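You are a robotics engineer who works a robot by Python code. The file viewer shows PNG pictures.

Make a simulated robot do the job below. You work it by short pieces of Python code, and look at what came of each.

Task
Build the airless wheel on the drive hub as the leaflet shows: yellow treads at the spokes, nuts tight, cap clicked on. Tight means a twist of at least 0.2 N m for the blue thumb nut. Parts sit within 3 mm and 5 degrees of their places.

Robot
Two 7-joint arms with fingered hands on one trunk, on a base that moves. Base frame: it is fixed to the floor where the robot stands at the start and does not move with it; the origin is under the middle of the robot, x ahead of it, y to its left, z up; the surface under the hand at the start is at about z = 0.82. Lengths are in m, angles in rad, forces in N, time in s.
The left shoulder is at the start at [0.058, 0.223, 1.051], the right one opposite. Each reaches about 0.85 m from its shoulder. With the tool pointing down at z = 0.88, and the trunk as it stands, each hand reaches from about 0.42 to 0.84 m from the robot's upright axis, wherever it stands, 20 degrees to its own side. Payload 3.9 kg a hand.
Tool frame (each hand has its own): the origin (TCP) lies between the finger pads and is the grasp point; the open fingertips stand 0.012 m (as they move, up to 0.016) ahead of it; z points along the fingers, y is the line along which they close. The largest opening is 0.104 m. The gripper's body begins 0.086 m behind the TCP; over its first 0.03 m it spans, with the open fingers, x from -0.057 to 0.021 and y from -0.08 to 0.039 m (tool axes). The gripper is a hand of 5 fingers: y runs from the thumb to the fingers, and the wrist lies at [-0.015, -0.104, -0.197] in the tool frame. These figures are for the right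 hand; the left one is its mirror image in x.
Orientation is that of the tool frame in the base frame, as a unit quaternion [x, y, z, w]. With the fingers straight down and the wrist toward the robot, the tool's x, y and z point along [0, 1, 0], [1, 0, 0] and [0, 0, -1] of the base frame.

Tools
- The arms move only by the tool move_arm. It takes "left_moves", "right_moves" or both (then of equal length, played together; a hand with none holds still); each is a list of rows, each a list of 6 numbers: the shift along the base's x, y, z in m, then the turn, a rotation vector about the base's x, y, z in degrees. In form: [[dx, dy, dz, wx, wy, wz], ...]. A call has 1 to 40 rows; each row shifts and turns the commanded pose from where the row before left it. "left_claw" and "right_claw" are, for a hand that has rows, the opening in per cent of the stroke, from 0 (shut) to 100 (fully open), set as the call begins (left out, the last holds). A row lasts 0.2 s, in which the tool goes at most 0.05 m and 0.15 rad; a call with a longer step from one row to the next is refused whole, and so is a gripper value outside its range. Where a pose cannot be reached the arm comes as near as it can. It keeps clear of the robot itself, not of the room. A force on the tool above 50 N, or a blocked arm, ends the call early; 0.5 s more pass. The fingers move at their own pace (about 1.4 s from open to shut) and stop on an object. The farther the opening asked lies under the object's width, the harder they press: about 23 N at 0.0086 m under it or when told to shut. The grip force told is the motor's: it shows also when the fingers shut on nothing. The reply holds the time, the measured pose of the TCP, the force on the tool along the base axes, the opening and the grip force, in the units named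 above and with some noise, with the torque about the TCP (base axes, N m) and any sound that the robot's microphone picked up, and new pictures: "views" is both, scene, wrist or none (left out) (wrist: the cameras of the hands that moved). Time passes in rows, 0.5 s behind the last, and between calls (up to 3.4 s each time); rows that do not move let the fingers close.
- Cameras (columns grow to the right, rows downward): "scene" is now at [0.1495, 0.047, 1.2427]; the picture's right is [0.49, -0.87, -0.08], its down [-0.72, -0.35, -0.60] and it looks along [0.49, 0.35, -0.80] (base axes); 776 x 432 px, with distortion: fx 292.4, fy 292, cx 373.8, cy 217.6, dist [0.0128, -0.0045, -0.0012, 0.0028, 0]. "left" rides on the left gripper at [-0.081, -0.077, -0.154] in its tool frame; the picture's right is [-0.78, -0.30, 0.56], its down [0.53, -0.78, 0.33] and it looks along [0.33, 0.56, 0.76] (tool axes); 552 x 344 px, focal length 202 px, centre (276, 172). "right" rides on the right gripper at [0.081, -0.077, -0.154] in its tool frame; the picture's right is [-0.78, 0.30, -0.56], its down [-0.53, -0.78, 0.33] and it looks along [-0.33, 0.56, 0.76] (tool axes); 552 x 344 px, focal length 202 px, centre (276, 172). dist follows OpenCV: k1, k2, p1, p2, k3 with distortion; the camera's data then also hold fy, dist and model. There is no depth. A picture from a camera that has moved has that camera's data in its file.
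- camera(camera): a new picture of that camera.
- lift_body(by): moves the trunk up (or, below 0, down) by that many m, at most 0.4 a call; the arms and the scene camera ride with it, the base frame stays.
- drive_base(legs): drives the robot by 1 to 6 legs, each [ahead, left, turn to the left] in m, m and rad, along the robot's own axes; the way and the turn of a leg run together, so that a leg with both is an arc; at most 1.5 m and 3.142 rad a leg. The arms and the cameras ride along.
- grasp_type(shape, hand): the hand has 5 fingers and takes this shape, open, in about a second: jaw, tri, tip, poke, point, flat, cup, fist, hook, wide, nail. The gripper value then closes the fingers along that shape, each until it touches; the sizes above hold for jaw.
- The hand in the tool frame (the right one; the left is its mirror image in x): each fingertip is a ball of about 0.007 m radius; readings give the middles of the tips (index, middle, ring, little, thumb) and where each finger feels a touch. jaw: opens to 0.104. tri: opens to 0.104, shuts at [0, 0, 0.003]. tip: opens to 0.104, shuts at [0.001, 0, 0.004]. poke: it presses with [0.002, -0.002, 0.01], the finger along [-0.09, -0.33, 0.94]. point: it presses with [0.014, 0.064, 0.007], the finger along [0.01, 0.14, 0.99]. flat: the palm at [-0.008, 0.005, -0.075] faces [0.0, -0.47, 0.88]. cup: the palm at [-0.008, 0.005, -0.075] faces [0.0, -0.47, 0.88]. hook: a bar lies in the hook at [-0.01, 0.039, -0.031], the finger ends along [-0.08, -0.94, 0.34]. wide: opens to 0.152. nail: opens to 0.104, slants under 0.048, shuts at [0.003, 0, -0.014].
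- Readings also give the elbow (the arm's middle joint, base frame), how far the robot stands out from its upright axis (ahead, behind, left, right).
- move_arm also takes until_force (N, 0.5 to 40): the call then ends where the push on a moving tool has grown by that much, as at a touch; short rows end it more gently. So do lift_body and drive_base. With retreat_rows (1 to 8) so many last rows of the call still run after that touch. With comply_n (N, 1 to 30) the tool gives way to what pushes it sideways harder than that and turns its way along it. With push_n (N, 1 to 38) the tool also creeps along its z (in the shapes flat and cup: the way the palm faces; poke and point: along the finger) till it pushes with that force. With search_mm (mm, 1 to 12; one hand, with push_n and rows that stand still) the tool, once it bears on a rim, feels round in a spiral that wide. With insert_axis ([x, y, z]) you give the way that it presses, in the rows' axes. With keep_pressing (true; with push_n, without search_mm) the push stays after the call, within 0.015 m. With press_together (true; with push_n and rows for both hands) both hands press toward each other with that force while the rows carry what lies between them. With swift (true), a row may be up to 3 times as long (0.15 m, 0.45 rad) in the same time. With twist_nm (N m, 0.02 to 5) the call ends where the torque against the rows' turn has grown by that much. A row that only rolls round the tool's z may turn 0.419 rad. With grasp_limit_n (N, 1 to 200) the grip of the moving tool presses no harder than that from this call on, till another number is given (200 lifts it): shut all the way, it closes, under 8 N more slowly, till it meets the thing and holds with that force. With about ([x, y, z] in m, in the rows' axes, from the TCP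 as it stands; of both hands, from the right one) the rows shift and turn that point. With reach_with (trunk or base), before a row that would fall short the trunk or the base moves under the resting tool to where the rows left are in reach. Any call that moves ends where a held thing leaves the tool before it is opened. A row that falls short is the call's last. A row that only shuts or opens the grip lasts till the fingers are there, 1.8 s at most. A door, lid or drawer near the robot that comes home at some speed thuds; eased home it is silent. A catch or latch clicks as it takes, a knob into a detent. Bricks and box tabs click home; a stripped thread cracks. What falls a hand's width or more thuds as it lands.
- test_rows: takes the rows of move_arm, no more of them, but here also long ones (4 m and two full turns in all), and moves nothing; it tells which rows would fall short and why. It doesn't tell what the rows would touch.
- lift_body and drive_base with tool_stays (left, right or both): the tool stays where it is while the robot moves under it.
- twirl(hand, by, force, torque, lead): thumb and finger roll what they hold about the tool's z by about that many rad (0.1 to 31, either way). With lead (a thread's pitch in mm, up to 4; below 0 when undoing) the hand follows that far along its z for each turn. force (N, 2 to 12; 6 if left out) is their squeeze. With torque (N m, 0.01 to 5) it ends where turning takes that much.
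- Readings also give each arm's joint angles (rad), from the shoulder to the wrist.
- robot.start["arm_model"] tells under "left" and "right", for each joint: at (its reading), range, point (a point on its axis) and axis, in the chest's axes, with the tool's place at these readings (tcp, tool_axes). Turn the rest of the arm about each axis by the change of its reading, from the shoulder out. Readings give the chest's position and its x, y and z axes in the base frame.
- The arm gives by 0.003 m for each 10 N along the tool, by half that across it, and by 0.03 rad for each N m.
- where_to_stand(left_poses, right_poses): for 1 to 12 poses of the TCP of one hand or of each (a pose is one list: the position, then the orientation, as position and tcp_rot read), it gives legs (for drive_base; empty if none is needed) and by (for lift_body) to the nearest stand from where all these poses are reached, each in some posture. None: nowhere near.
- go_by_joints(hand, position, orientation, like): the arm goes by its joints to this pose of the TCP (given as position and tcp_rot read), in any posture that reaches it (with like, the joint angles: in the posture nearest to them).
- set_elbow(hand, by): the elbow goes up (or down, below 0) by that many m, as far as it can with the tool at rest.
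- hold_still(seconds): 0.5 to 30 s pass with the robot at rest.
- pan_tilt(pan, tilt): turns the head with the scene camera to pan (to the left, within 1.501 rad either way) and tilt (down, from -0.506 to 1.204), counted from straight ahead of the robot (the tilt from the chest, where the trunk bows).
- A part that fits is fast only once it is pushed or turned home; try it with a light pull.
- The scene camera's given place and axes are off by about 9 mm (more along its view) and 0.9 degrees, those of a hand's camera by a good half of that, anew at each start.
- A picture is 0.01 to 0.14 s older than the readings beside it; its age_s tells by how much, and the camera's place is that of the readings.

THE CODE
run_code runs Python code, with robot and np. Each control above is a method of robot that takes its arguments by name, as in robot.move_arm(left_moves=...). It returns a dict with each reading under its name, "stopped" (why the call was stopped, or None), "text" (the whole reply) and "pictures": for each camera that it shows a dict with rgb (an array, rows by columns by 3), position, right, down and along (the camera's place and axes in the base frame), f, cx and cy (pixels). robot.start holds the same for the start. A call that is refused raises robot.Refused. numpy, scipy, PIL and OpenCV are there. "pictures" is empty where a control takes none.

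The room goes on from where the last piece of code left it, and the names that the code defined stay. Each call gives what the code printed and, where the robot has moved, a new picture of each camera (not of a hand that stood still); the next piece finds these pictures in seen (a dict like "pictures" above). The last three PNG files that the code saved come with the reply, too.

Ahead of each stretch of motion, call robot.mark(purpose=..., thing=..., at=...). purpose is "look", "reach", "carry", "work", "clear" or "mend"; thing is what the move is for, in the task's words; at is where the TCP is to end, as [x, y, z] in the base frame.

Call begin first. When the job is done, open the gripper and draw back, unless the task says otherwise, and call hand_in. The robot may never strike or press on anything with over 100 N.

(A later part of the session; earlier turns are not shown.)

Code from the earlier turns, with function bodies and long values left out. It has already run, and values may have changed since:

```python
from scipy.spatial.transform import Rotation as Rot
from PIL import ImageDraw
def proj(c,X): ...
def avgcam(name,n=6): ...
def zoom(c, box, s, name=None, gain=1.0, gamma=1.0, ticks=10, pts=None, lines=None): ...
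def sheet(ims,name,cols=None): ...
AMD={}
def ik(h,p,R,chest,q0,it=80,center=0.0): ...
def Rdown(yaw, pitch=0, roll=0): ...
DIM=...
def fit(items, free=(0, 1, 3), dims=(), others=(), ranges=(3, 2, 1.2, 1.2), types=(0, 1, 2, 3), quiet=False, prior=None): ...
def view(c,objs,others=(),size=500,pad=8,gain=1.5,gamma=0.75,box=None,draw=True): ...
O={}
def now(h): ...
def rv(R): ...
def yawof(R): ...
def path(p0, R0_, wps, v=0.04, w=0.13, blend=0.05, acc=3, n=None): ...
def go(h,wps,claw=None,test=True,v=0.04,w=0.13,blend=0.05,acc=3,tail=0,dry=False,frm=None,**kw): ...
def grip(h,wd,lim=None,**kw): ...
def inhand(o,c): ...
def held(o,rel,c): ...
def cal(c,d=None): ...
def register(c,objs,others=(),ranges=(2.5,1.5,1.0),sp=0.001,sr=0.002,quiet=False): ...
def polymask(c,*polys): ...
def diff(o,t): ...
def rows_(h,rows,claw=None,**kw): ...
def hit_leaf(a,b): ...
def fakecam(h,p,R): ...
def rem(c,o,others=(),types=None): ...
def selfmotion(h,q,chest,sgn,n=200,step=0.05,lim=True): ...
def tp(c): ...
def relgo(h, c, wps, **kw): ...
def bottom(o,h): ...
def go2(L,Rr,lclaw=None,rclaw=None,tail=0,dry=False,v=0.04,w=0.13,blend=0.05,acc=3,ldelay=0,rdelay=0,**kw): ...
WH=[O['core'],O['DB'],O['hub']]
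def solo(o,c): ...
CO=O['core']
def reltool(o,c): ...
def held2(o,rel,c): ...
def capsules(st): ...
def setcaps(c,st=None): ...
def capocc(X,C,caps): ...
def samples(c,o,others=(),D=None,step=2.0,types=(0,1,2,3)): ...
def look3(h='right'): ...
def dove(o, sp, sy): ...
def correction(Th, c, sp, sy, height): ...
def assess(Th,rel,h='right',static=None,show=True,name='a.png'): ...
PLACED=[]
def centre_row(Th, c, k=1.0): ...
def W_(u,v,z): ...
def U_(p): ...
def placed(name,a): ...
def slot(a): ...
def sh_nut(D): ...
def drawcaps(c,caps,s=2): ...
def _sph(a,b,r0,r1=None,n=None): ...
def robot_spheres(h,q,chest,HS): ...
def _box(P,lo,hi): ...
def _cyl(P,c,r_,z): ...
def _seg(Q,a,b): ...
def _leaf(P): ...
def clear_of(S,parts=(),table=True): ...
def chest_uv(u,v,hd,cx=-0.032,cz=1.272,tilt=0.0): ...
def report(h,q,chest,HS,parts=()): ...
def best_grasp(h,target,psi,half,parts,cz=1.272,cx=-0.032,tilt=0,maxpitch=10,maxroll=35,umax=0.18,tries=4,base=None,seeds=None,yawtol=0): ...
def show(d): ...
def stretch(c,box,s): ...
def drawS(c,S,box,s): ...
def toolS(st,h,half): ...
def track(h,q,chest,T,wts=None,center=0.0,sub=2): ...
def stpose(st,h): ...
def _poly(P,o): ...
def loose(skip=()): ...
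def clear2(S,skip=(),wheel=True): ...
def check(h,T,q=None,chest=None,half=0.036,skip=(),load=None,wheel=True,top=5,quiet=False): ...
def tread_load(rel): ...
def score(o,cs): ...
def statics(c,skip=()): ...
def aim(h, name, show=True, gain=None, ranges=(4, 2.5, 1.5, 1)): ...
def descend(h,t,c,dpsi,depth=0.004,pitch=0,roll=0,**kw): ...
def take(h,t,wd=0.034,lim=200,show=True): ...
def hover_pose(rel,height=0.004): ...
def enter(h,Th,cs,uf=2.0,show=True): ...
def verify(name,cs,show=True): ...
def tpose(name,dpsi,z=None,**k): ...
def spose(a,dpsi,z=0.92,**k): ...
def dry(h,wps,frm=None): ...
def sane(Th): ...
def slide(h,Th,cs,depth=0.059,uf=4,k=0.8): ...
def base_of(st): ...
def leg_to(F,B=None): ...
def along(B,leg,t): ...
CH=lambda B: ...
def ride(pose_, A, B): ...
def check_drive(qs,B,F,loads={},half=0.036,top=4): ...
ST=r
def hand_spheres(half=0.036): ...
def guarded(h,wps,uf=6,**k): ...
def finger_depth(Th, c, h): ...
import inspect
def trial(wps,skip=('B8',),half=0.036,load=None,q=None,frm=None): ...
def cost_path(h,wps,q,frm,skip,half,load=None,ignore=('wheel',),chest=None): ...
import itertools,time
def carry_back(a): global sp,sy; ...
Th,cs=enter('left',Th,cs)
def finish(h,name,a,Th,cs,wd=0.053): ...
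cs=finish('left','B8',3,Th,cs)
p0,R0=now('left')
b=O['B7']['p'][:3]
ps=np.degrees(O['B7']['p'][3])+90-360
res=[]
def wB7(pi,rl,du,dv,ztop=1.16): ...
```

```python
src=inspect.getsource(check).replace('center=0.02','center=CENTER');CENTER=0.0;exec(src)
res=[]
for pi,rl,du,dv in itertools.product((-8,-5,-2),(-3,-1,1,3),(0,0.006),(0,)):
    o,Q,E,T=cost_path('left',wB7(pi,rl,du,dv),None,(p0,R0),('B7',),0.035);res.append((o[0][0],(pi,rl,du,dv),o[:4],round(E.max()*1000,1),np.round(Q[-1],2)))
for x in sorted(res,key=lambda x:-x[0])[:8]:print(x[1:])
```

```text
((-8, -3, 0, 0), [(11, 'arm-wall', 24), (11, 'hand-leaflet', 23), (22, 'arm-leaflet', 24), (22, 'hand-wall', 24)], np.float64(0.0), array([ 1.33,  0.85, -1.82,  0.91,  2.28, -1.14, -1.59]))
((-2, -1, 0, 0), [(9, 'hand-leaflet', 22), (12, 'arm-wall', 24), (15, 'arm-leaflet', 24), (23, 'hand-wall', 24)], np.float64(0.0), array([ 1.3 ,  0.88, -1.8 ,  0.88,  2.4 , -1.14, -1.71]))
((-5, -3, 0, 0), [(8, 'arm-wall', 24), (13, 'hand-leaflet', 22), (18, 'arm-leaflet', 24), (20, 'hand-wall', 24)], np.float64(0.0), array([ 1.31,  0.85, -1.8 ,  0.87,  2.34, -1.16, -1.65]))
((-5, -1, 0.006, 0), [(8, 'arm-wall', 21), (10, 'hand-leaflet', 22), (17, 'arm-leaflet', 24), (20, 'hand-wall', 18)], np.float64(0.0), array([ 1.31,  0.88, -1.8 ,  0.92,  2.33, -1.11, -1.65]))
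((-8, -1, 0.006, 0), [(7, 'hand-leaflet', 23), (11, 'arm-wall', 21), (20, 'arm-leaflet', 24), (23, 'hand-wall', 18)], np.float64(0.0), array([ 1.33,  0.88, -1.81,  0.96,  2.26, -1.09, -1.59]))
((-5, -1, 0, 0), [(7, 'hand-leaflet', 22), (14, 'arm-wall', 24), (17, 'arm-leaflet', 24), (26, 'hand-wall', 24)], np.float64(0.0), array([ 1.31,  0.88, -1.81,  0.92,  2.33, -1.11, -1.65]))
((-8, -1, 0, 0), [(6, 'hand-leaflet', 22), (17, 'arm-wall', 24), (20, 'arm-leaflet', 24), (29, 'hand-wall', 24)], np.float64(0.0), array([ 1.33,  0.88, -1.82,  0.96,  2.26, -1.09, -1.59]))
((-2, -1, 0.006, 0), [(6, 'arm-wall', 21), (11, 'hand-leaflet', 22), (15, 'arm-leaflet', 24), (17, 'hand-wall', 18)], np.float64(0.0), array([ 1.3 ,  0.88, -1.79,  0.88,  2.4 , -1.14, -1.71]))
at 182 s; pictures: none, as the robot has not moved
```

```python
w=wB7(-7,-2.5,0,0);Rg=w[-1][1];w=w[:4]+[(np.array([b[0],b[1],0.99]),Rg)]
o,Q,E,T=cost_path('left',w,None,(p0,R0),('B7',),0.035);print(o[:5])
robot.mark(purpose='reach',thing='black tread',at=[float(x) for x in (b[0],b[1],0.875)])
r=go('left',w,tail=1);print('predicted q',np.round(Q[-1],2),'elbow',r['left_elbow'])
o,Q,E,T=cost_path('left',[(np.array([b[0],b[1],0.875]),Rg)],None,now('left'),('B7',),0.035);print(o[:6])
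t,c=aim('left','B7')
cc=cal(c);I2=zoom(c,(200,0,552,344),2.2,None,2.0,0.75,20);d=ImageDraw.Draw(I2)
for u in proj(cc,np.array([W_(0.664,v_,1.081) for v_ in np.linspace(0.4,0.558,20)]+[W_(0.836,v_,0.82) for v_ in np.linspace(0.1,0.63,30)])):
    x,y_=(u[0]-200)*2.2,u[1]*2.2;d.ellipse([x-2,y_-2,x+2,y_+2],outline=(0,255,0))
I2.save('b.png')
```

```text
[(11, 'arm-wall', 21), (23, 'hand-wall', 21), (59, 'hand-leaflet', 20), (63, 'tip-leaflet', 14), (76, 'tip-wall', 21)]
t 187.2 stopped None base [0.098, 0.3044, -0.288] chest [0.0716, 0.3121, 1.2677]
left p [0.6818, 0.5315, 0.9881] F [0.0, 0.0, 0.3] M [-0.01, 0.0, -0.01] w 0.0531 gf 0.0 q [1.573, 0.972, -1.829, 1.112, 2.224, -1.271, -1.417]
   left joints allow a turn about the tool's z of : [1.571, -4.189]
  at [0.6825 0.531  0.9893] err mm [ 0.5 -1.9 -0.7] rot err [ 0.21  0.17 -0.24] rows 22
predicted q [ 1.57  0.97 -1.82  1.1   2.23 -1.27 -1.42] elbow [0.4346, 0.7075, 1.2636]
[(10, 'arm-wall', 1), (11, 'hand-leaflet', 3), (21, 'arm-leaflet', 5), (22, 'hand-wall', 1), (38, 'tip-leaflet', 5), (39, 'tip-table', 5)]
B7 [0.6816 0.5323 0.8788] [172.69   0.     0.  ] res [(90, 0.15)]
  seen minus map (array([-0.3, -0.6,  0. ]), np.float64(-0.17)) in tool [  4.2  12.6 109.6]
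at 187 s; pictures: scene, left, a.png, b.png
```

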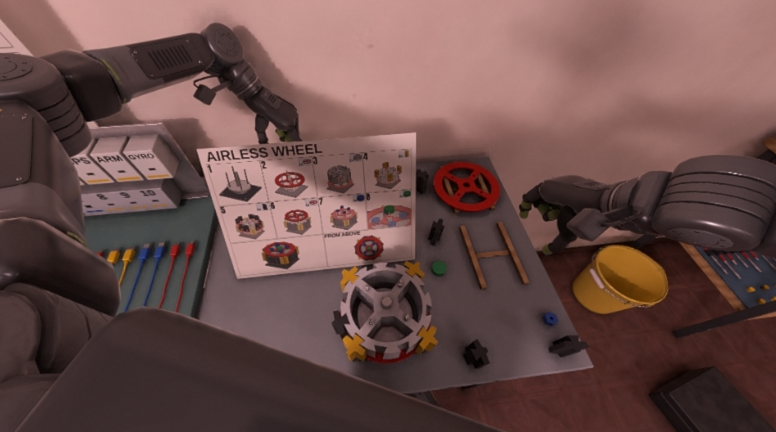

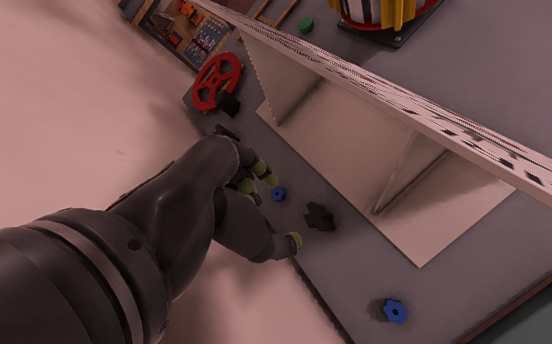

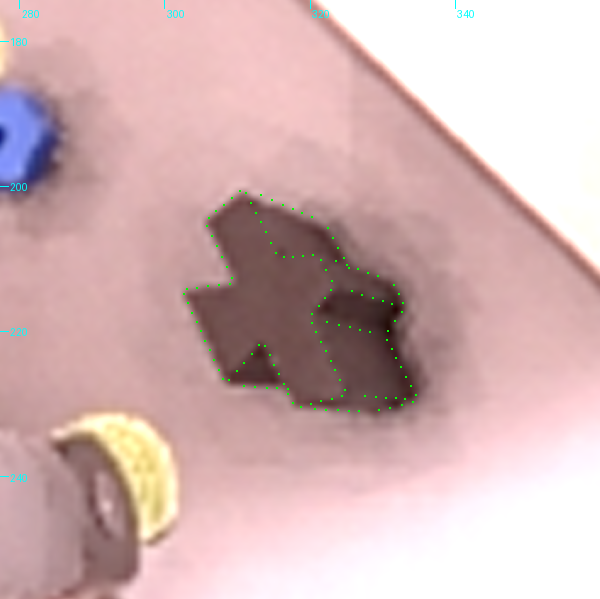

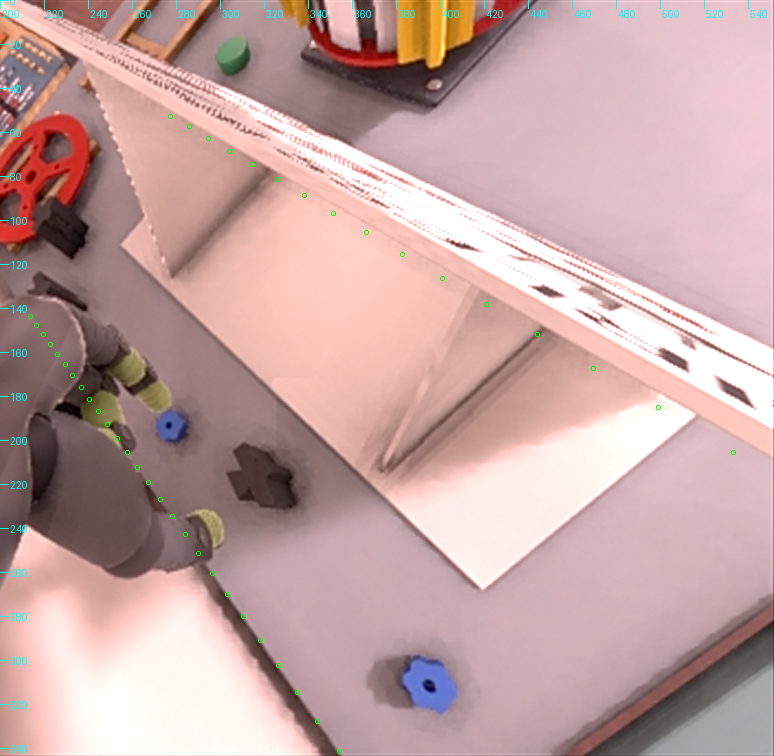

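```python
b=t['p'][:3].copy()
r=go('left',[(np.array([b[0],b[1],0.90]),Rg)],v=0.02,acc=1,until_force=3.5)
if r['stopped'] is None:
    t,c=aim('left','B7')
    r=descend('left',t,c,90,pitch=-7,roll=-2.5,until_force=4)
    if r['stopped'] is None: Th,relT=take('left',t,wd=0.033)
```

```text
t 191.2 stopped None base [0.098, 0.3044, -0.288] chest [0.0727, 0.3127, 1.2667]
left p [0.6811, 0.5335, 0.8975] F [-0.9, -0.1, 0.2] M [0.0, 0.02, 0.0] w 0.0531 gf 0.1 q [1.375, 0.899, -1.813, 0.983, 2.264, -1.15, -1.548]
   left joints allow a turn about the tool's z of : [0.698, -0.698]
  at [0.6826 0.5317 0.8989] err mm [ 1.  -0.6 -1.1] rot err [0.12 0.33 0.23] rows 5
B7 [0.683  0.5316 0.8774] [173.12   0.     0.  ] res [(104, 0.18)]
  seen minus map (array([ 1. , -1.3, -1.4]), np.float64(0.26)) in tool [ 1.4  2.6 21.2]
t 192.6 stopped None base [0.098, 0.3044, -0.288] chest [0.0727, 0.3126, 1.2667]
left p [0.6823, 0.5344, 0.8731] F [1.0, 0.0, 0.6] M [-0.02, -0.02, -0.01] w 0.0531 gf 0.1 q [1.314, 0.869, -1.791, 0.929, 2.269, -1.126, -1.593]
   left joints allow a turn about the tool's z of : [0.524, -0.698]
  at [0.6824 0.5334 0.8744] err mm [-0.6  1.7  1. ] rot err [ 0.16 -0.08 -0.13] rows 4
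  before closing, part in tool [-0.6 -0.  -3. ]
t 194.0 stopped None base [0.098, 0.3044, -0.288] chest [0.0726, 0.3126, 1.2667]
left p [0.6824, 0.5346, 0.8736] F [0.1, -0.6, 1.6] M [-0.01, -0.08, 0.02] w 0.0362 gf 12.6 q [1.316, 0.871, -1.791, 0.93, 2.269, -1.126, -1.593]
   left_mean force : [0.04, -0.03, 0.27]
   left_touch : [[-0.0014, 0.0226, 0.0043], None, None, None, [-0.0012, -0.0196, 0.0021]]
   right_mean force : [0.18, 0.07, -0.02]
   left joints allow a turn about the tool's z of : [0.524, -0.698]
[[-0.0003  0.0265  0.0048]
 [ 0.0085 -0.004  -0.0531]
 [-0.0005 -0.0252  0.0032]]
Th [0.6813 0.5321 0.8775] [174.83   2.1    0.33] res [(115, 0.14)]
  moved by (array([-0.6, -1. ,  0.1]), np.float64(1.56), array([2.1 , 0.33]))
at 194 s; pictures: scene, left, a.png
```

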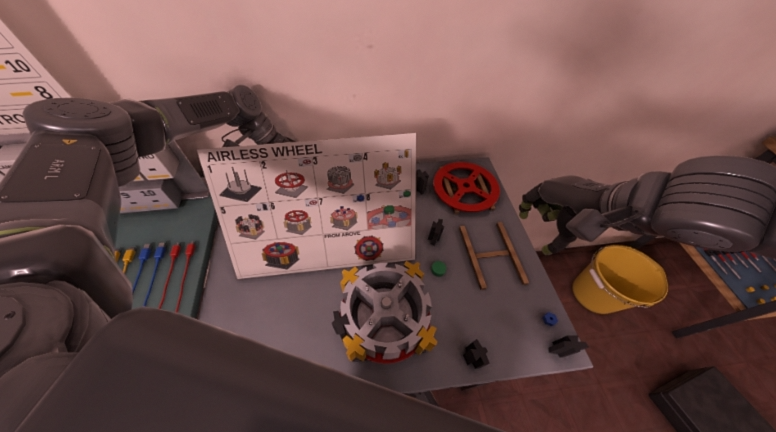

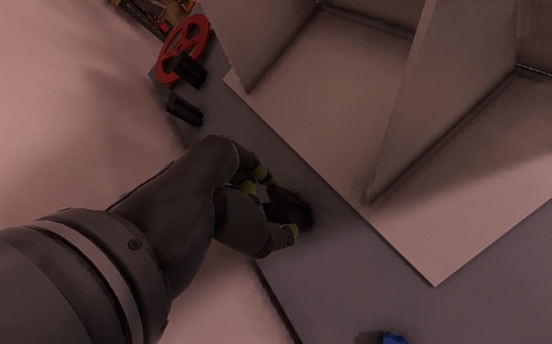

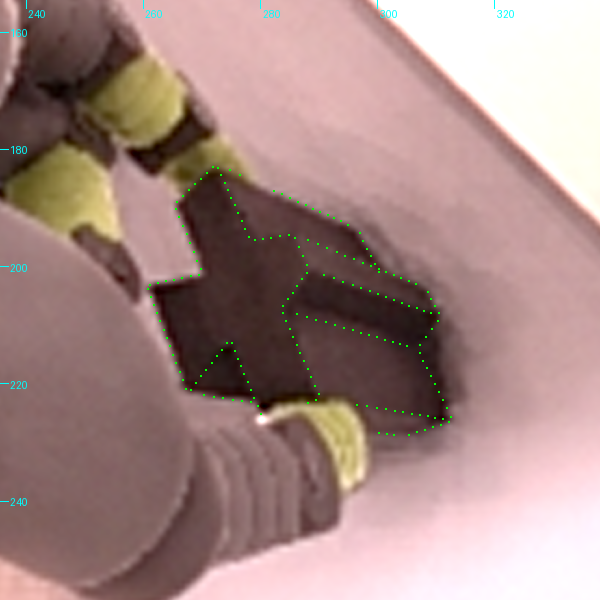

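```python
p0,R0=now('left');LD=tread_load(relT);off=np.zeros(3)
sp,sy=slot(2);pt,Rt=hover_pose(relT,0.005)
mix=lambda A,B,k:Rot.from_rotvec(rv(B@A.T)*k).as_matrix()@A
w=[(p0+[0,0,0.10],R0),(np.array([p0[0],p0[1],1.175]),R0),(np.array([0.56,0.53,1.185]),mix(R0,Rt,0.25)),(pt+[0.025,0.035,0.05],mix(R0,Rt,0.88)),(pt,Rt)]
o,Q,E,T=cost_path('left',w,None,(p0,R0),('B7',),0.026,load=LD,ignore=());print(len(T),o[:8],np.round(Q[-1],2),E.max())
if o[1][0]>=8:
    robot.mark(purpose='carry',thing='black tread',at=[float(x) for x in pt-[0,0,0.045]])
    r=go('left',w,tail=1,blend=0.04,v=0.036)
    Th,cs=assess(Th,relT,'left');print(sane(Th))
```

```text
24 [(-17, 'load-wheel', 23), (11, 'arm-wall', 0), (11, 'hand-leaflet', 2), (19, 'arm-leaflet', 0), (23, 'hand-wall', 0), (26, 'load-leaflet', 0), (27, 'tip-wheel', 23), (39, 'tip-table', 0)] [ 1.57  0.71 -1.85  2.19  1.98 -1.38 -1.63] 6.669446303569878e-07
t 200.1 stopped None base [0.098, 0.3044, -0.288] chest [0.0711, 0.311, 1.2656]
left p [0.3542, 0.3735, 0.9851] F [0.3, 0.5, -1.0] M [0.02, 0.01, 0.0] w 0.0368 gf 9.9 q [1.599, 0.707, -1.883, 2.187, 1.991, -1.349, -1.651]
   left_touch : [[-0.0002, 0.0222, 0.0047], None, None, None, [-0.0019, -0.0205, 0.0029]]
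   left joints allow a turn about the tool's z of : [2.269, -1.396]
  at [0.3545 0.3743 0.9862] err mm [-0.7  0.8  0.5] rot err [-0.37  0.39 -0.09] rows 25
own (array([-0.95,  0.67,  6.74]), array([-0.68, -0.29, -1.01]))
Th [0.3524 0.3736 0.9901] [81.75  0.21 -0.74] res [(126, 0.17)]
all ['left'] (array([-0.97,  0.71,  6.63]), array([-0.7 , -0.31, -0.97]))
True
at 200 s; pictures: scene, left, a.png
```

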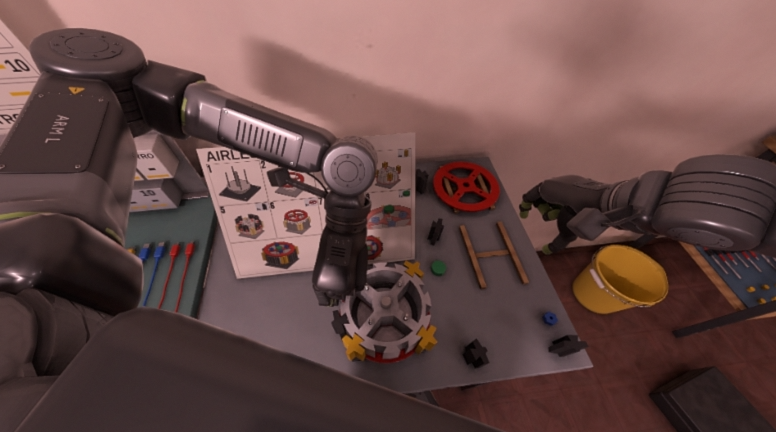

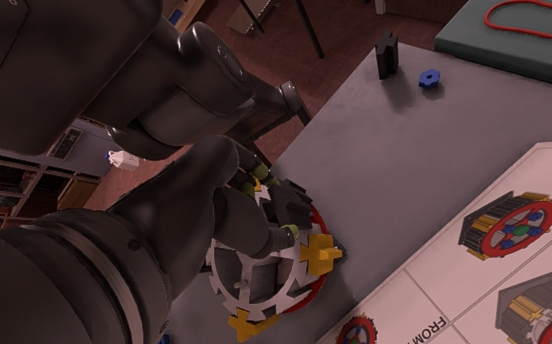

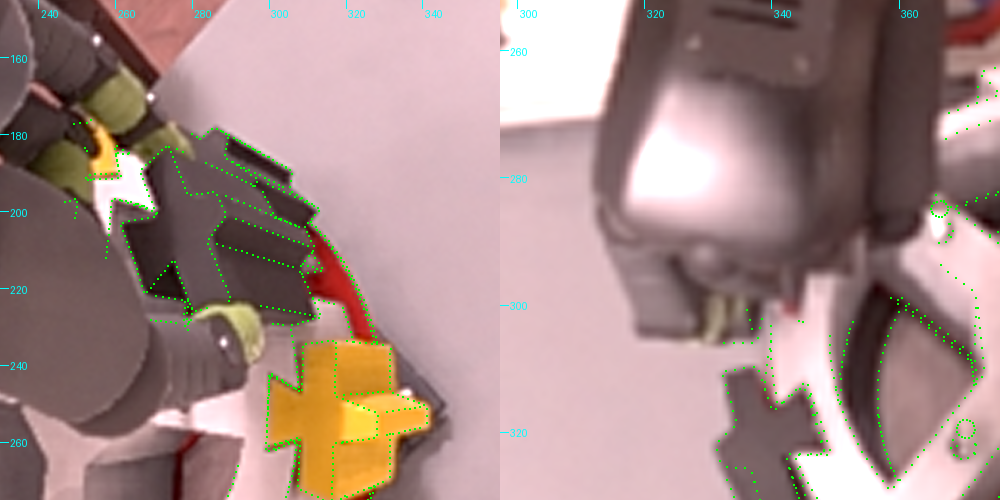

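```python
Th,cs=enter('left',Th,cs)
if dove(Th,sp,sy)[0][2]<-5: cs=finish('left','B7',2,Th,cs)
```

```text
row [ 0.0014  0.0011 -0.0045 -0.2207  0.7384  0.9651]
t 201.8 stopped stopped in row 6 (left hand): the force on the tool changed by as much as was asked; the commanded pose now lies on the row's line, as far along as the tool got base [0.098, 0.3044, -0.288] chest [0.0712, 0.3109, 1.2656]
left p [0.3575, 0.3743, 0.9776] F [0.1, 0.3, 0.6] M [-0.03, -0.04, -0.02] w 0.0368 gf 9.9 q [1.581, 0.714, -1.888, 2.168, 1.986, -1.346, -1.662]
   left_touch : [[-0.0005, 0.0216, 0.0044], None, None, None, [-0.0008, -0.0209, 0.0019]]
   left joints allow a turn about the tool's z of : [2.269, -1.396]
   stopped in row 6 (left hand) : the force on the tool changed by as much as was asked; the commanded pose now lies on the row's line, as far along as the tool got
  at [0.3569 0.3741 0.9795] yaw 171.88 tilt [ 0.53 -4.4 ]
own (array([-0.21, -1.75,  0.07]), array([-0.06,  0.53, -0.01]))
Th [0.3556 0.375  0.9835] [82.75 -0.6   0.02] res [(123, 0.18)]
all ['left'] (array([-0.18, -1.78,  0.25]), array([-0.05,  0.6 ,  0.03]))
at 202 s; pictures: scene, left, a.png
```

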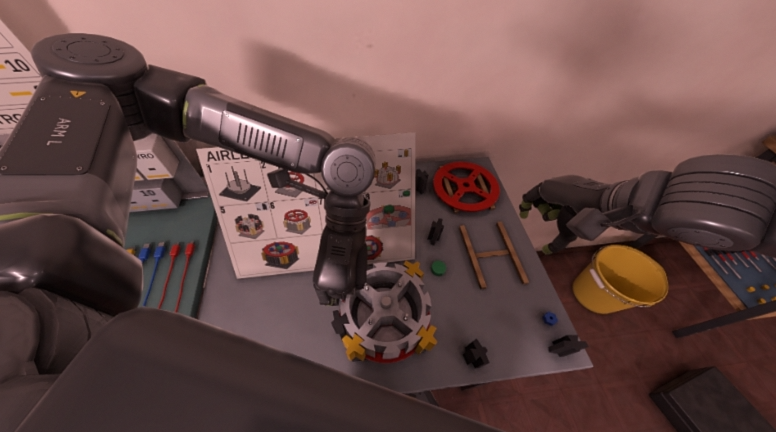

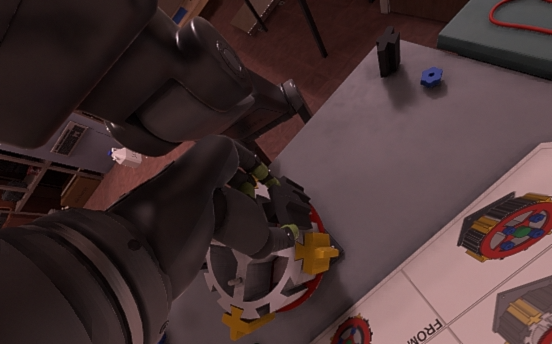

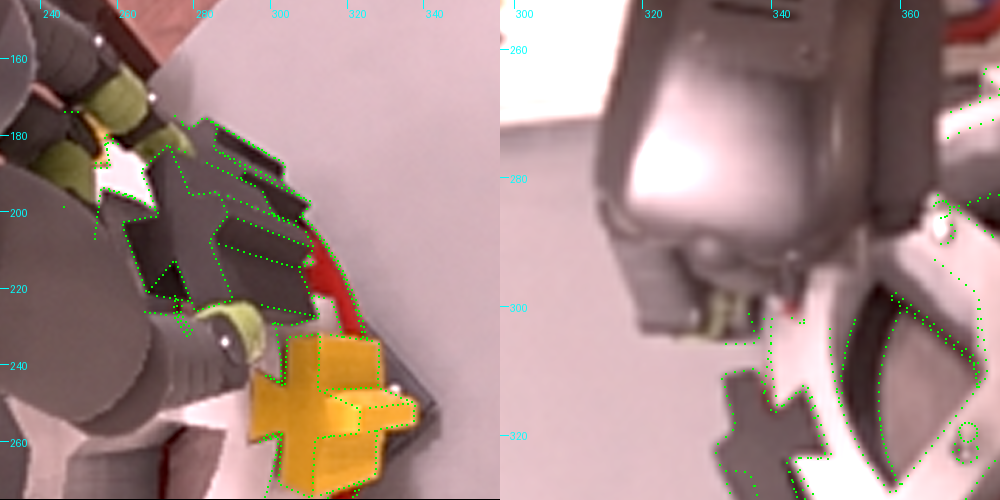

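```python
Th,cs=enter('left',Th,cs)
if dove(Th,sp,sy)[0][2]<-5: cs=finish('left','B7',2,Th,cs)
```

```text
row [-0.0018 -0.0002  0.0016  0.6021 -0.0241 -0.0319]
t 204.0 stopped None base [0.098, 0.3044, -0.288] chest [0.0711, 0.311, 1.2656]
left p [0.355, 0.3748, 0.9694] F [-0.3, -0.7, -0.5] M [-0.03, 0.0, 0.01] w 0.0368 gf 10.6 q [1.56, 0.705, -1.899, 2.157, 1.967, -1.339, -1.662]
   left_touch : [[-0.0012, 0.0214, 0.0053], None, None, None, [-0.0015, -0.0209, 0.0026]]
   left joints allow a turn about the tool's z of : [2.269, -1.396]
  at [0.3557 0.3747 0.9691] yaw 171.88 tilt [ 1.13 -4.22]
own (array([ 0.98, -0.86, -3.82]), array([ 0.96,  2.69, -1.81]))
Th [0.3565 0.3781 0.979 ] [81.   -2.6   1.33] res [(129, 0.16)]
all ['left'] (array([ 0.88, -0.87, -3.85]), array([ 0.95,  2.76, -1.71]))
at 204 s; pictures: scene, left, a.png
```

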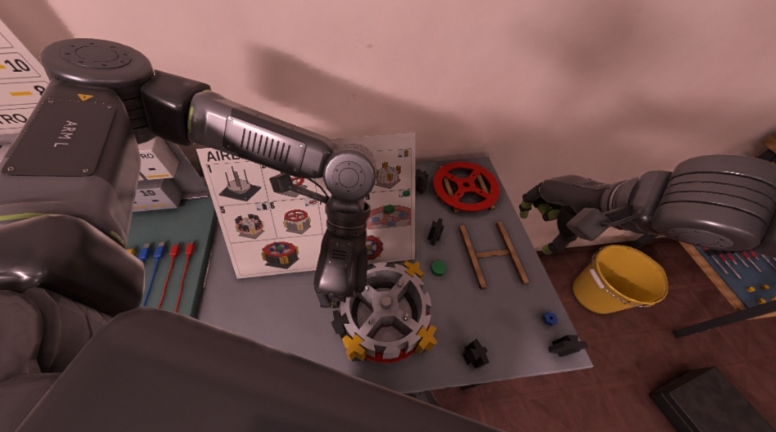

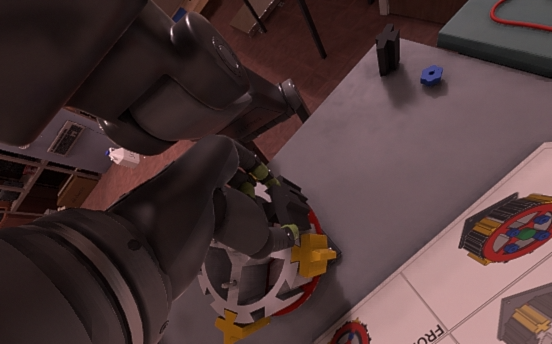

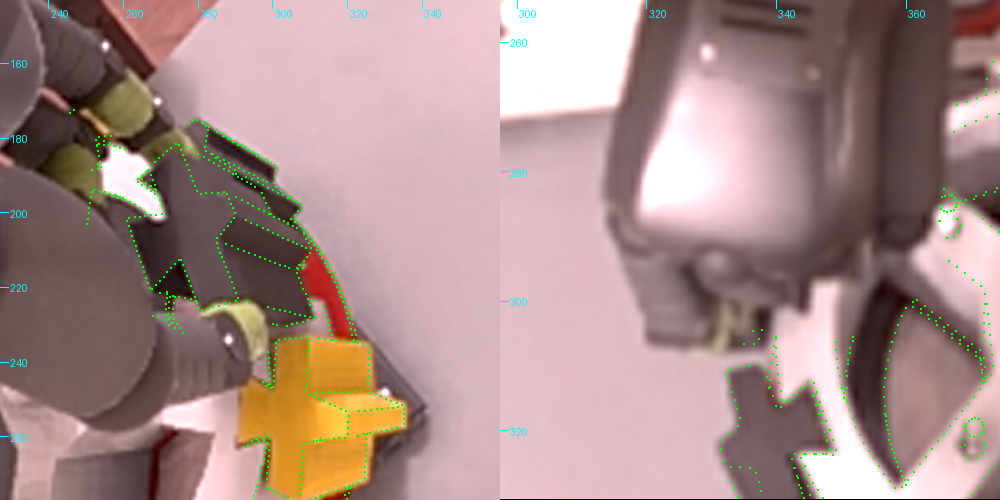

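```python
c=setcaps(avgcam('left',6))
T1=dict(name='T1',kind='tread',p=Th['p'].copy());held(T1,relT,c)
c['dv']=np.zeros(6)
fit([(T1,[c])],(0,1,2,3,4,5),ranges=(3,2,1.2,1),prior=[.003,.003,.001,.1,.05,.05]);rel=inhand(T1,c);print('in hand now',np.round(rel[0]*1000,1),'at take',np.round(relT[0]*1000,1),np.round(np.degrees(rv(rel[1]@relT[1].T)),1))
register(c,WH+PLACED,[T1],ranges=(5,3.5,2.5,1.5,1),sp=0.002,sr=0.003)
held2(T1,rel,c);print(dove(T1,sp,sy))
view(c,[T1]+WH+PLACED,size=1100,box=(190,160,350,345),gain=2.2).save('a.png')
```

```text
T1 [0.3549 0.3769 0.9722] [82.31 -2.34  0.61] res [(118, 0.18)]
in hand now [-2.2  0.9 -3.1] at take [-1.1  1.3 -2.8] [0.9 2.4 1.1]
reg left shift(base) mm [-1.6 -0.7  3.6] rot [ 0.26 -0.24  0.49] [('core', 348, 0.17), ('DB', 111, 0.3), ('hub', 18, 0.15), ('Y1', 12, 0.44), ('Y3', 97, 0.23), ('Y4', 116, 0.35), ('B8', 65, 0.22)]
(array([-0.53, -0.36, -7.85]), array([0.08, 2.11, 0.09]))
at 204 s; pictures: a.png
```

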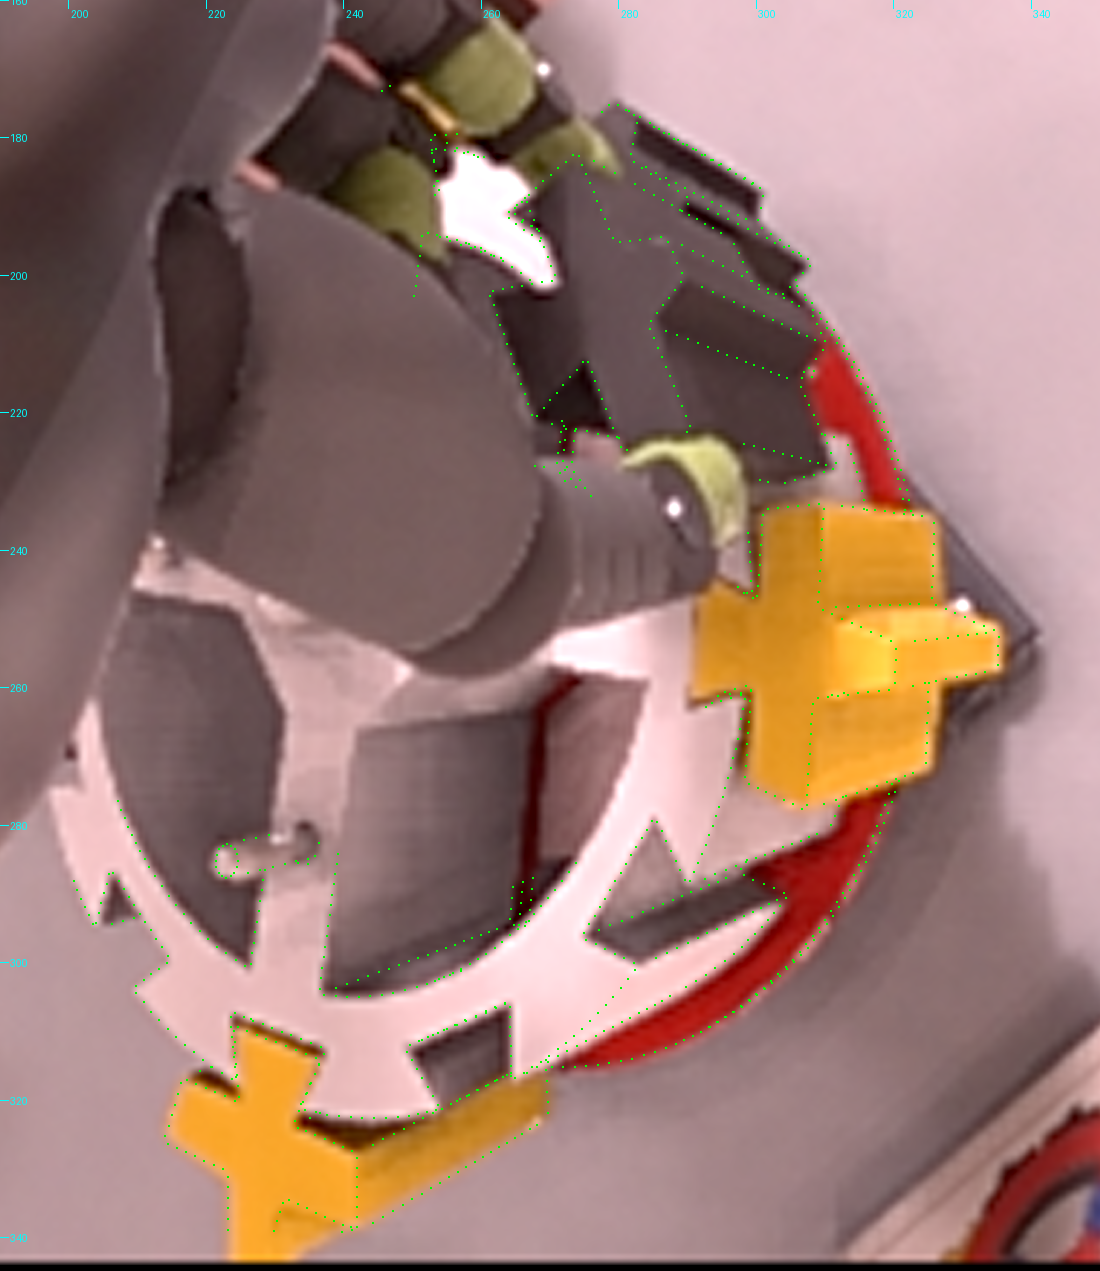

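```python
cs=finish('left','B7',2,T1,[c])
```

```text
t 206.1 stopped None base [0.098, 0.3044, -0.288] chest [0.0711, 0.3109, 1.2656]
left p [0.3541, 0.3741, 0.9352] F [0.0, 0.3, -1.2] M [-0.01, 0.04, -0.03] w 0.0334 gf 6.4 q [1.491, 0.677, -1.932, 2.114, 1.894, -1.306, -1.672]
   left_touch : [[-0.0004, 0.0215, 0.0043], None, None, None, [-0.0014, -0.0208, 0.0034]]
   left joints allow a turn about the tool's z of : [2.443, -1.571]
  at [0.3549 0.3741 0.937 ] yaw 171.74 tilt [ 1.66 -4.34]
 sank 32.2 of 32.6
t 207.9 stopped None base [0.098, 0.3044, -0.288] chest [0.0716, 0.3109, 1.2656]
left p [0.355, 0.375, 0.9372] F [1.5, 0.8, 5.7] M [0.03, 0.09, -0.01] w 0.0526 gf 0.1 q [1.494, 0.679, -1.93, 2.114, 1.901, -1.309, -1.674]
   left_mean force : [1.46, -0.02, 1.02]
   left_touch : [[-0.0031, 0.0362, 0.0102], None, None, None, None]
   right_mean force : [-0.06, 0.03, -0.14]
   left joints allow a turn about the tool's z of : [2.443, -1.571]
[[ 0.0004  0.0343  0.0039]
 [ 0.0093 -0.0039 -0.0468]
 [-0.0002 -0.034   0.003 ]]
[]
B7 slot 2 radial, along, top over core (mm) [ 0.5 -0.   2. ] yaw -1.6 ['left']
at 208 s; pictures: scene, left, a.png
```

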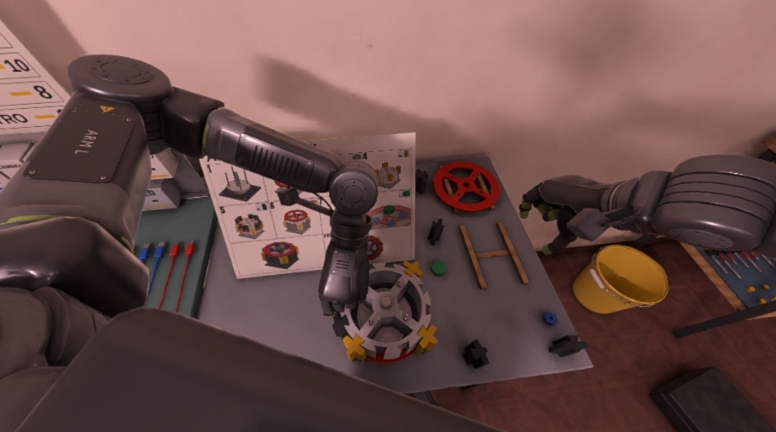

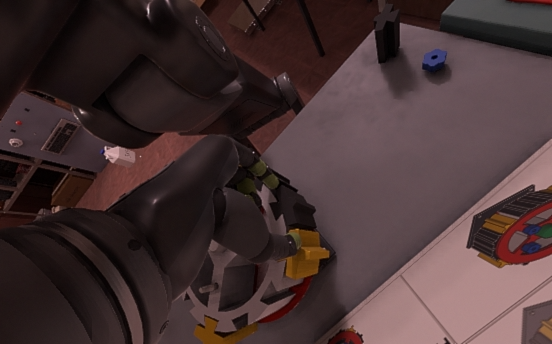

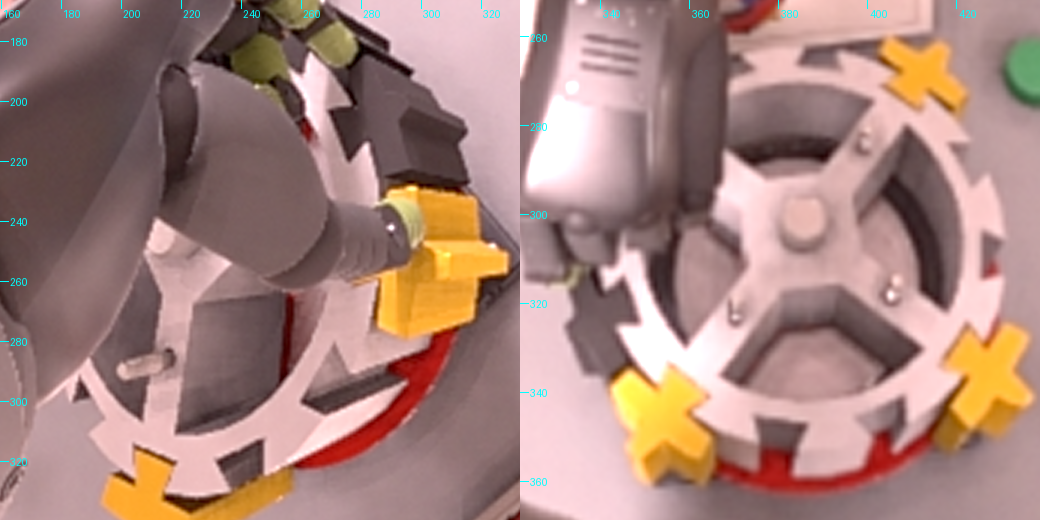

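```python
O['B7']['p'][2]=CO['p'][2]-0.0007
print('right q',ST['right_joint angles'],now('right')[0],yawof(now('right')[1]),base_of(ST))
CZ=dict(cz=1.267,cx=-0.0287)
qR=ST['right_joint angles']
t0=time.time()
for nm,psi,parts in (('B5',79.8,['B4','D2']),('B4',24.6,['B5','D2'])):
    tg=O[nm]['p'][:3]-[0,0,0.004]
    for base in (None,(0.142,0.287,-24.5),(0.12,0.2,0),(0.12,0.2,15),(0.12,0.2,25),(0.06,0.2,20)):
        for sd in ([qR],[[1.4,0.9,-1.9,1.0,2.3,-1.1,-1.5]]):
            print(nm,base,end=' ');show(best_grasp('right',tg,psi,0.035,parts,base=base,seeds=sd,tries=1,maxroll=20,**CZ))
print(time.time()-t0)
```

```text
right q [2.018, 1.0, -2.159, 2.272, -2.04, 0.791, -2.22] [0.4296 0.0383 1.0507] 15.429221954899713 [  0.1413   0.2856 -24.5074]
B5 None h=right psi=80 clear=19 base=(0.119, 0.136, 26.0) pitch=10 roll=-16 q=[ 1.59  0.65 -2.45  1.22 -2.05 -0.11 -2.7 ] near=[(11, 'hand-B4'), (11, 'tip-B4'), (19, 'hand-leaflet'), (19, 'hand-wall')]
B5 None h=right psi=80 clear=19 base=(0.02, 0.125, 30.0) pitch=10 roll=-16 q=[ 1.2   0.59 -1.61  0.56  2.4  -0.51 -1.4 ] near=[(11, 'hand-B4'), (11, 'tip-B4'), (19, 'hand-leaflet'), (20, 'hand-wall')]
B5 (0.142, 0.287, -24.5) None
B5 (0.142, 0.287, -24.5) None
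B5 (0.12, 0.2, 0) None
B5 (0.12, 0.2, 0) h=right psi=80 clear=19 base=(0.12, 0.2, 0.0) pitch=10 roll=-16 q=[ 1.22  0.14 -1.62  0.5   2.3  -0.61 -1.47] near=[(11, 'hand-B4'), (11, 'tip-B4'), (19, 'hand-leaflet'), (19, 'hand-wall')]
B5 (0.12, 0.2, 15) h=right psi=80 clear=19 base=(0.12, 0.2, 15.0) pitch=10 roll=-16 q=[ 1.53  0.52 -2.39  1.04 -2.74 -0.26 -2.08] near=[(11, 'hand-B4'), (11, 'tip-B4'), (19, 'hand-leaflet'), (19, 'hand-wall')]
B5 (0.12, 0.2, 15) h=right psi=80 clear=19 base=(0.12, 0.2, 15.0) pitch=10 roll=-16 q=[ 1.29  0.64 -1.83  1.04  2.27 -0.32 -1.2 ] near=[(11, 'hand-B4'), (11, 'tip-B4'), (19, 'hand-leaflet'), (19, 'hand-wall')]
B5 (0.12, 0.2, 25) h=right psi=80 clear=19 base=(0.12, 0.2, 25.0) pitch=10 roll=-16 q=[ 1.55  0.82 -2.33  1.27 -2.74 -0.14 -2.18] near=[(11, 'hand-B4'), (11, 'tip-B4'), (19, 'hand-leaflet'), (19, 'hand-wall')]
B5 (0.12, 0.2, 25) h=right psi=80 clear=19 base=(0.12, 0.2, 25.0) pitch=10 roll=-16 q=[ 1.33  0.91 -1.93  1.27  2.23 -0.19 -1.09] near=[(11, 'hand-B4'), (11, 'tip-B4'), (19, 'hand-leaflet'), (19, 'hand-wall')]
B5 (0.06, 0.2, 20) h=right psi=80 clear=18 base=(0.06, 0.2, 20.0) pitch=10 roll=-17 q=[ 1.47  0.5  -2.45  0.76 -2.71 -0.42 -2.02] near=[(11, 'hand-B4'), (11, 'tip-B4'), (18, 'hand-leaflet'), (21, 'hand-wall')]
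B5 (0.06, 0.2, 20) h=right psi=80 clear=19 base=(0.06, 0.2, 20.0) pitch=10 roll=-16 q=[ 1.24  0.59 -1.73  0.72  2.49 -0.49 -1.47] near=[(11, 'hand-B4'), (11, 'tip-B4'), (19, 'hand-leaflet'), (19, 'hand-wall')]
B4 None h=right psi=25 clear=35 base=(-0.025, 0.089, 28.0) pitch=10 roll=17 q=[ 1.49  0.63 -2.45  0.9  -2.06 -0.04 -1.66] near=[(35, 'hand-leaflet'), (36, 'tip-B5'), (36, 'tip-D2'), (42, 'hand-B5')]
B4 None h=right psi=25 clear=35 base=(-0.025, 0.092, 28.0) pitch=10 roll=17 q=[ 1.49  0.64 -2.45  0.9   1.06  0.04  1.5 ] near=[(35, 'hand-leaflet'), (36, 'tip-B5'), (36, 'tip-D2'), (42, 'hand-B5')]
B4 (0.142, 0.287, -24.5) h=right psi=25 clear=-8 base=(0.142, 0.287, -24.0) pitch=10 roll=0 q=[ 1.38  0.04 -2.08  0.83 -1.57  0.25 -2.88] near=[(-8, 'hand-leaflet'), (35, 'tip-D2'), (36, 'tip-B5'), (38, 'hand-B5')]
B4 (0.142, 0.287, -24.5) h=right psi=25 clear=35 base=(0.142, 0.287, -24.0) pitch=8 roll=17 q=[ 1.23 -0.02 -1.76  0.45  2.37 -0.57 -0.68] near=[(35, 'hand-leaflet'), (36, 'tip-B5'), (37, 'tip-D2'), (42, 'hand-B5')]
B4 (0.12, 0.2, 0) h=right psi=25 clear=35 base=(0.12, 0.2, 0.0) pitch=9 roll=17 q=[ 1.41  0.51 -2.09  1.18 -1.98  0.13 -2.19] near=[(35, 'hand-leaflet'), (36, 'tip-B5'), (36, 'tip-D2'), (42, 'hand-B5')]
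B4 (0.12, 0.2, 0) h=right psi=25 clear=35 base=(0.12, 0.2, 0.0) pitch=7 roll=18 q=[ 1.56  0.39 -2.42  1.15  1.21  0.02  1.18] near=[(35, 'hand-leaflet'), (36, 'tip-B5'), (37, 'tip-D2'), (41, 'hand-B5')]
B4 (0.12, 0.2, 15) h=right psi=25 clear=35 base=(0.12, 0.2, 15.0) pitch=5 roll=18 q=[ 1.44  0.89 -2.1   1.43 -2.32  0.2  -1.83] near=[(35, 'hand-leaflet'), (36, 'tip-B5'), (38, 'tip-D2'), (40, 'hand-B5')]
B4 (0.12, 0.2, 15) h=right psi=25 clear=35 base=(0.12, 0.2, 15.0) pitch=4 roll=18 q=[ 1.54  0.83 -2.28  1.41  0.78 -0.13  1.47] near=[(35, 'hand-leaflet'), (36, 'tip-B5'), (39, 'tip-D2'), (40, 'hand-B5')]
B4 (0.12, 0.2, 25) h=right psi=25 clear=35 base=(0.12, 0.2, 25.0) pitch=3 roll=19 q=[ 1.47  1.14 -2.16  1.57 -2.47  0.22 -1.65] near=[(35, 'hand-leaflet'), (36, 'tip-B5'), (39, 'hand-B5'), (39, 'tip-D2')]
B4 (0.12, 0.2, 25) h=right psi=25 clear=35 base=(0.12, 0.2, 25.0) pitch=4 roll=19 q=[ 1.4   1.16 -2.06  1.57  0.69 -0.24  1.42] near=[(35, 'hand-leaflet'), (36, 'tip-B5'), (39, 'tip-D2'), (40, 'hand-B5')]
B4 (0.06, 0.2, 20) h=right psi=25 clear=35 base=(0.06, 0.2, 20.0) pitch=8 roll=17 q=[ 1.44  0.89 -2.16  1.25 -2.06  0.09 -2.04] near=[(35, 'hand-leaflet'), (36, 'tip-B5'), (37, 'tip-D2'), (41, 'hand-B5')]
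B4 (0.06, 0.2, 20) h=right psi=25 clear=35 base=(0.06, 0.2, 20.0) pitch=7 roll=18 q=[ 1.55  0.83 -2.35  1.23  0.96 -0.01  1.36] near=[(35, 'hand-leaflet'), (36, 'tip-B5'), (37, 'tip-D2'), (41, 'hand-B5')]
12.212535381317139
at 208 s; pictures: none, as the robot has not moved
```

```python
def seqcheck(h,q,B,frm,legs,half=0.035,cz=1.267,quiet=False):
    # legs: list of (label,wps,skip); returns the worst figures
    ch=chest_uv(B[0],B[1],B[2],-0.0287,cz);m=AMD[h]['rng'];res=[]
    for lab,wps,skip in legs:
        rows,T=path(frm[0],frm[1],wps);out,Q,E=check(h,T,q=q,chest=ch,half=half,skip=skip,wheel=False,quiet=True)
        mg=np.minimum(Q-m[:,0],m[:,1]-Q).min(0);q=Q[-1];frm=wps[-1];res.append((lab,round(E.max()*1000,1),round(mg.min(),2),int(mg.argmin()+1),round(np.abs(np.diff(Q,axis=0)).max(),2),out[:2],np.round(q,2)))
        if not quiet:print('  ',*res[-1])
    return res,q
def grasp_pose(n,dpsi,pi=0,rl=0,dz=0): return (O[n]['p'][:3]+[0,0,dz-0.004],Rdown(np.degrees(O[n]['p'][3])+dpsi,pi,rl))
def slot_pose(a,dpsi,pi=0,rl=0,z=0.985):
    s,y_=slot(a);return (np.array([s[0],s[1],z]),Rdown(y_+dpsi,pi,rl))
up=lambda P,dz:(P[0]+[0,0,dz],P[1])
def legsR(g4=(3,15),g5=(6,-14),a4=11,a5=0):
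    G4=grasp_pose('B4',-90,*g4);G5=grasp_pose('B5',-90,*g5);S4=slot_pose(a4,-90,*g4);S5=slot_pose(a5,-90,*g5)
    mid=lambda A,B_,p:(np.array(p),mix(A[1],B_[1],0.5))
    return [('toB4',[up(G4,0.08),G4],('B4',)),('B4>s',[up(G4,0.08),mid(G4,S4,W_(0.56,0.05,1.0)),up(S4,0.02),up(S4,-0.045)],('B4',)),
            ('toB5',[up(S4,0.03),mid(G5,S4,W_(0.58,0.02,1.0)),(W_(0.76,0.08,0.98),G5[1]),up(G5,0.06),G5],('B4','B5')),('B5>s',[up(G5,0.06),(W_(0.76,0.08,0.98),G5[1]),mid(G5,S5,W_(0.56,0.03,1.02)),up(S5,0.02),up(S5,-0.045)],('B4','B5'))]
start=(W_(0.45,0.05,1.0),Rdown(20))
for B in ((0.02,0.125,30),(0.04,0.15,20),(0.07,0.17,15),(0.07,0.12,10),(0.1,0.17,8)):
    q,e=ik('right',start[0],start[1],CH(B),[1.6,0.9,-2.0,1.9,-2.0,0.8,-2.0],60);print(B,np.round(q,2),round(e,4))
    seqcheck('right',q,B,start,legsR())
```

```text
(0.02, 0.125, 30) [ 1.75  1.27 -2.09  2.48 -2.46  1.36 -1.44] 0.008
   toB4 0.0 0.03 4 0.18 [(24, 'hand-leaflet', 12), (37, 'tip-B5', 12)] [ 1.46  0.9  -2.15  1.18 -1.83  0.23 -2.17]
   B4>s 0.0 0.02 6 0.29 [(24, 'hand-leaflet', 0), (37, 'tip-B5', 0)] [ 1.51  0.2  -1.97  1.36 -1.49  1.9   0.46]
   toB5 246.6 0.02 7 0.75 [(-7, 'hand-leaflet', 32), (-4, 'hand-wall', 29)] [ 1.42  0.69 -2.15  1.02 -1.93  0.07 -2.98]
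   B5>s 56.9 0.02 3 0.51 [(-7, 'hand-leaflet', 0), (31, 'arm-leaflet', 2)] [ 1.54  0.01 -2.07  1.   -1.38  1.92 -0.43]
(0.04, 0.15, 20) [ 1.7   1.14 -2.03  2.48 -2.48  1.33 -1.47] 0.0
   toB4 0.0 0.04 4 0.2 [(24, 'hand-leaflet', 12), (37, 'tip-B5', 12)] [ 1.4   0.73 -2.02  1.09 -1.65  0.28 -2.46]
   B4>s 0.0 0.02 6 0.34 [(24, 'hand-leaflet', 0), (37, 'tip-B5', 0)] [ 1.51  0.05 -1.97  1.34 -1.52  1.91  0.42]
   toB5 246.1 0.02 7 0.86 [(-24, 'hand-wall', 32), (-23, 'tip-wall', 32)] [ 1.44  0.73 -1.78  0.96 -1.77  0.22 -2.98]
   B5>s 259.8 0.02 7 0.47 [(-31, 'hand-wall', 1), (-31, 'tip-wall', 1)] [ 1.53 -0.15 -2.09  0.97 -1.4   1.91 -0.47]
(0.07, 0.17, 15) [ 1.74  1.08 -2.08  2.48 -2.46  1.29 -1.48] 0.0105
   toB4 0.0 0.03 4 0.19 [(24, 'hand-leaflet', 12), (37, 'tip-B5', 12)] [ 1.46  0.68 -2.14  1.17 -1.72  0.23 -2.34]
   B4>s 0.0 0.02 6 0.33 [(24, 'hand-leaflet', 0), (37, 'tip-B5', 0)] [ 1.51  0.01 -1.97  1.43 -1.52  1.91  0.48]
   toB5 241.1 0.02 3 1.29 [(-1, 'hand-wall', 29), (5, 'tip-wall', 29)] [ 1.42  0.24 -2.55  0.49 -2.84 -0.55 -1.73]
   B5>s 25.5 0.02 3 0.8 [(14, 'hand-leaflet', 0), (17, 'hand-wall', 0)] [ 1.54 -0.18 -2.06  1.09 -1.4   1.91 -0.4 ]
(0.07, 0.12, 10) [ 1.66  0.79 -1.97  2.4  -2.44  1.37 -1.39] 0.0
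   toB4 0.0 0.11 4 0.19 [(24, 'hand-leaflet', 12), (37, 'tip-B5', 12)] [ 1.36  0.47 -1.95  1.01 -1.73  0.35 -2.41]
   B4>s 0.0 0.03 6 0.32 [(24, 'hand-leaflet', 0), (37, 'tip-B5', 0)] [ 1.5  -0.27 -2.01  1.11 -1.49  1.9   0.33]
   toB5 80.1 0.02 5 1.23 [(26, 'hand-leaflet', 32), (31, 'hand-wall', 30)] [ 1.36  0.09 -2.44  0.42 -2.84 -0.49 -1.78]
   B5>s 34.6 0.02 5 0.8 [(26, 'hand-leaflet', 0), (31, 'hand-wall', 2)] [ 1.45 -0.38 -1.96  0.82 -1.56  1.97 -0.53]
(0.1, 0.17, 8) [ 1.72  0.92 -2.06  2.48 -2.46  1.3  -1.45] 0.0115
   toB4 0.0 0.02 4 0.18 [(24, 'hand-leaflet', 12), (37, 'tip-B5', 12)] [ 1.46  0.56 -2.13  1.18 -1.8   0.25 -2.26]
   B4>s 0.0 0.02 6 0.31 [(24, 'hand-leaflet', 0), (37, 'tip-B5', 0)] [ 1.5  -0.14 -1.97  1.41 -1.51  1.91  0.48]
   toB5 13.5 0.02 5 0.31 [(15, 'hand-leaflet', 32), (18, 'hand-wall', 32)] [ 1.44  0.13 -2.54  0.55 -2.84 -0.51 -1.75]
   B5>s 18.8 0.02 5 0.8 [(15, 'hand-leaflet', 0), (18, 'hand-wall', 0)] [ 1.53 -0.32 -2.06  1.07 -1.4   1.92 -0.4 ]
at 208 s; pictures: none, as the robot has not moved
```

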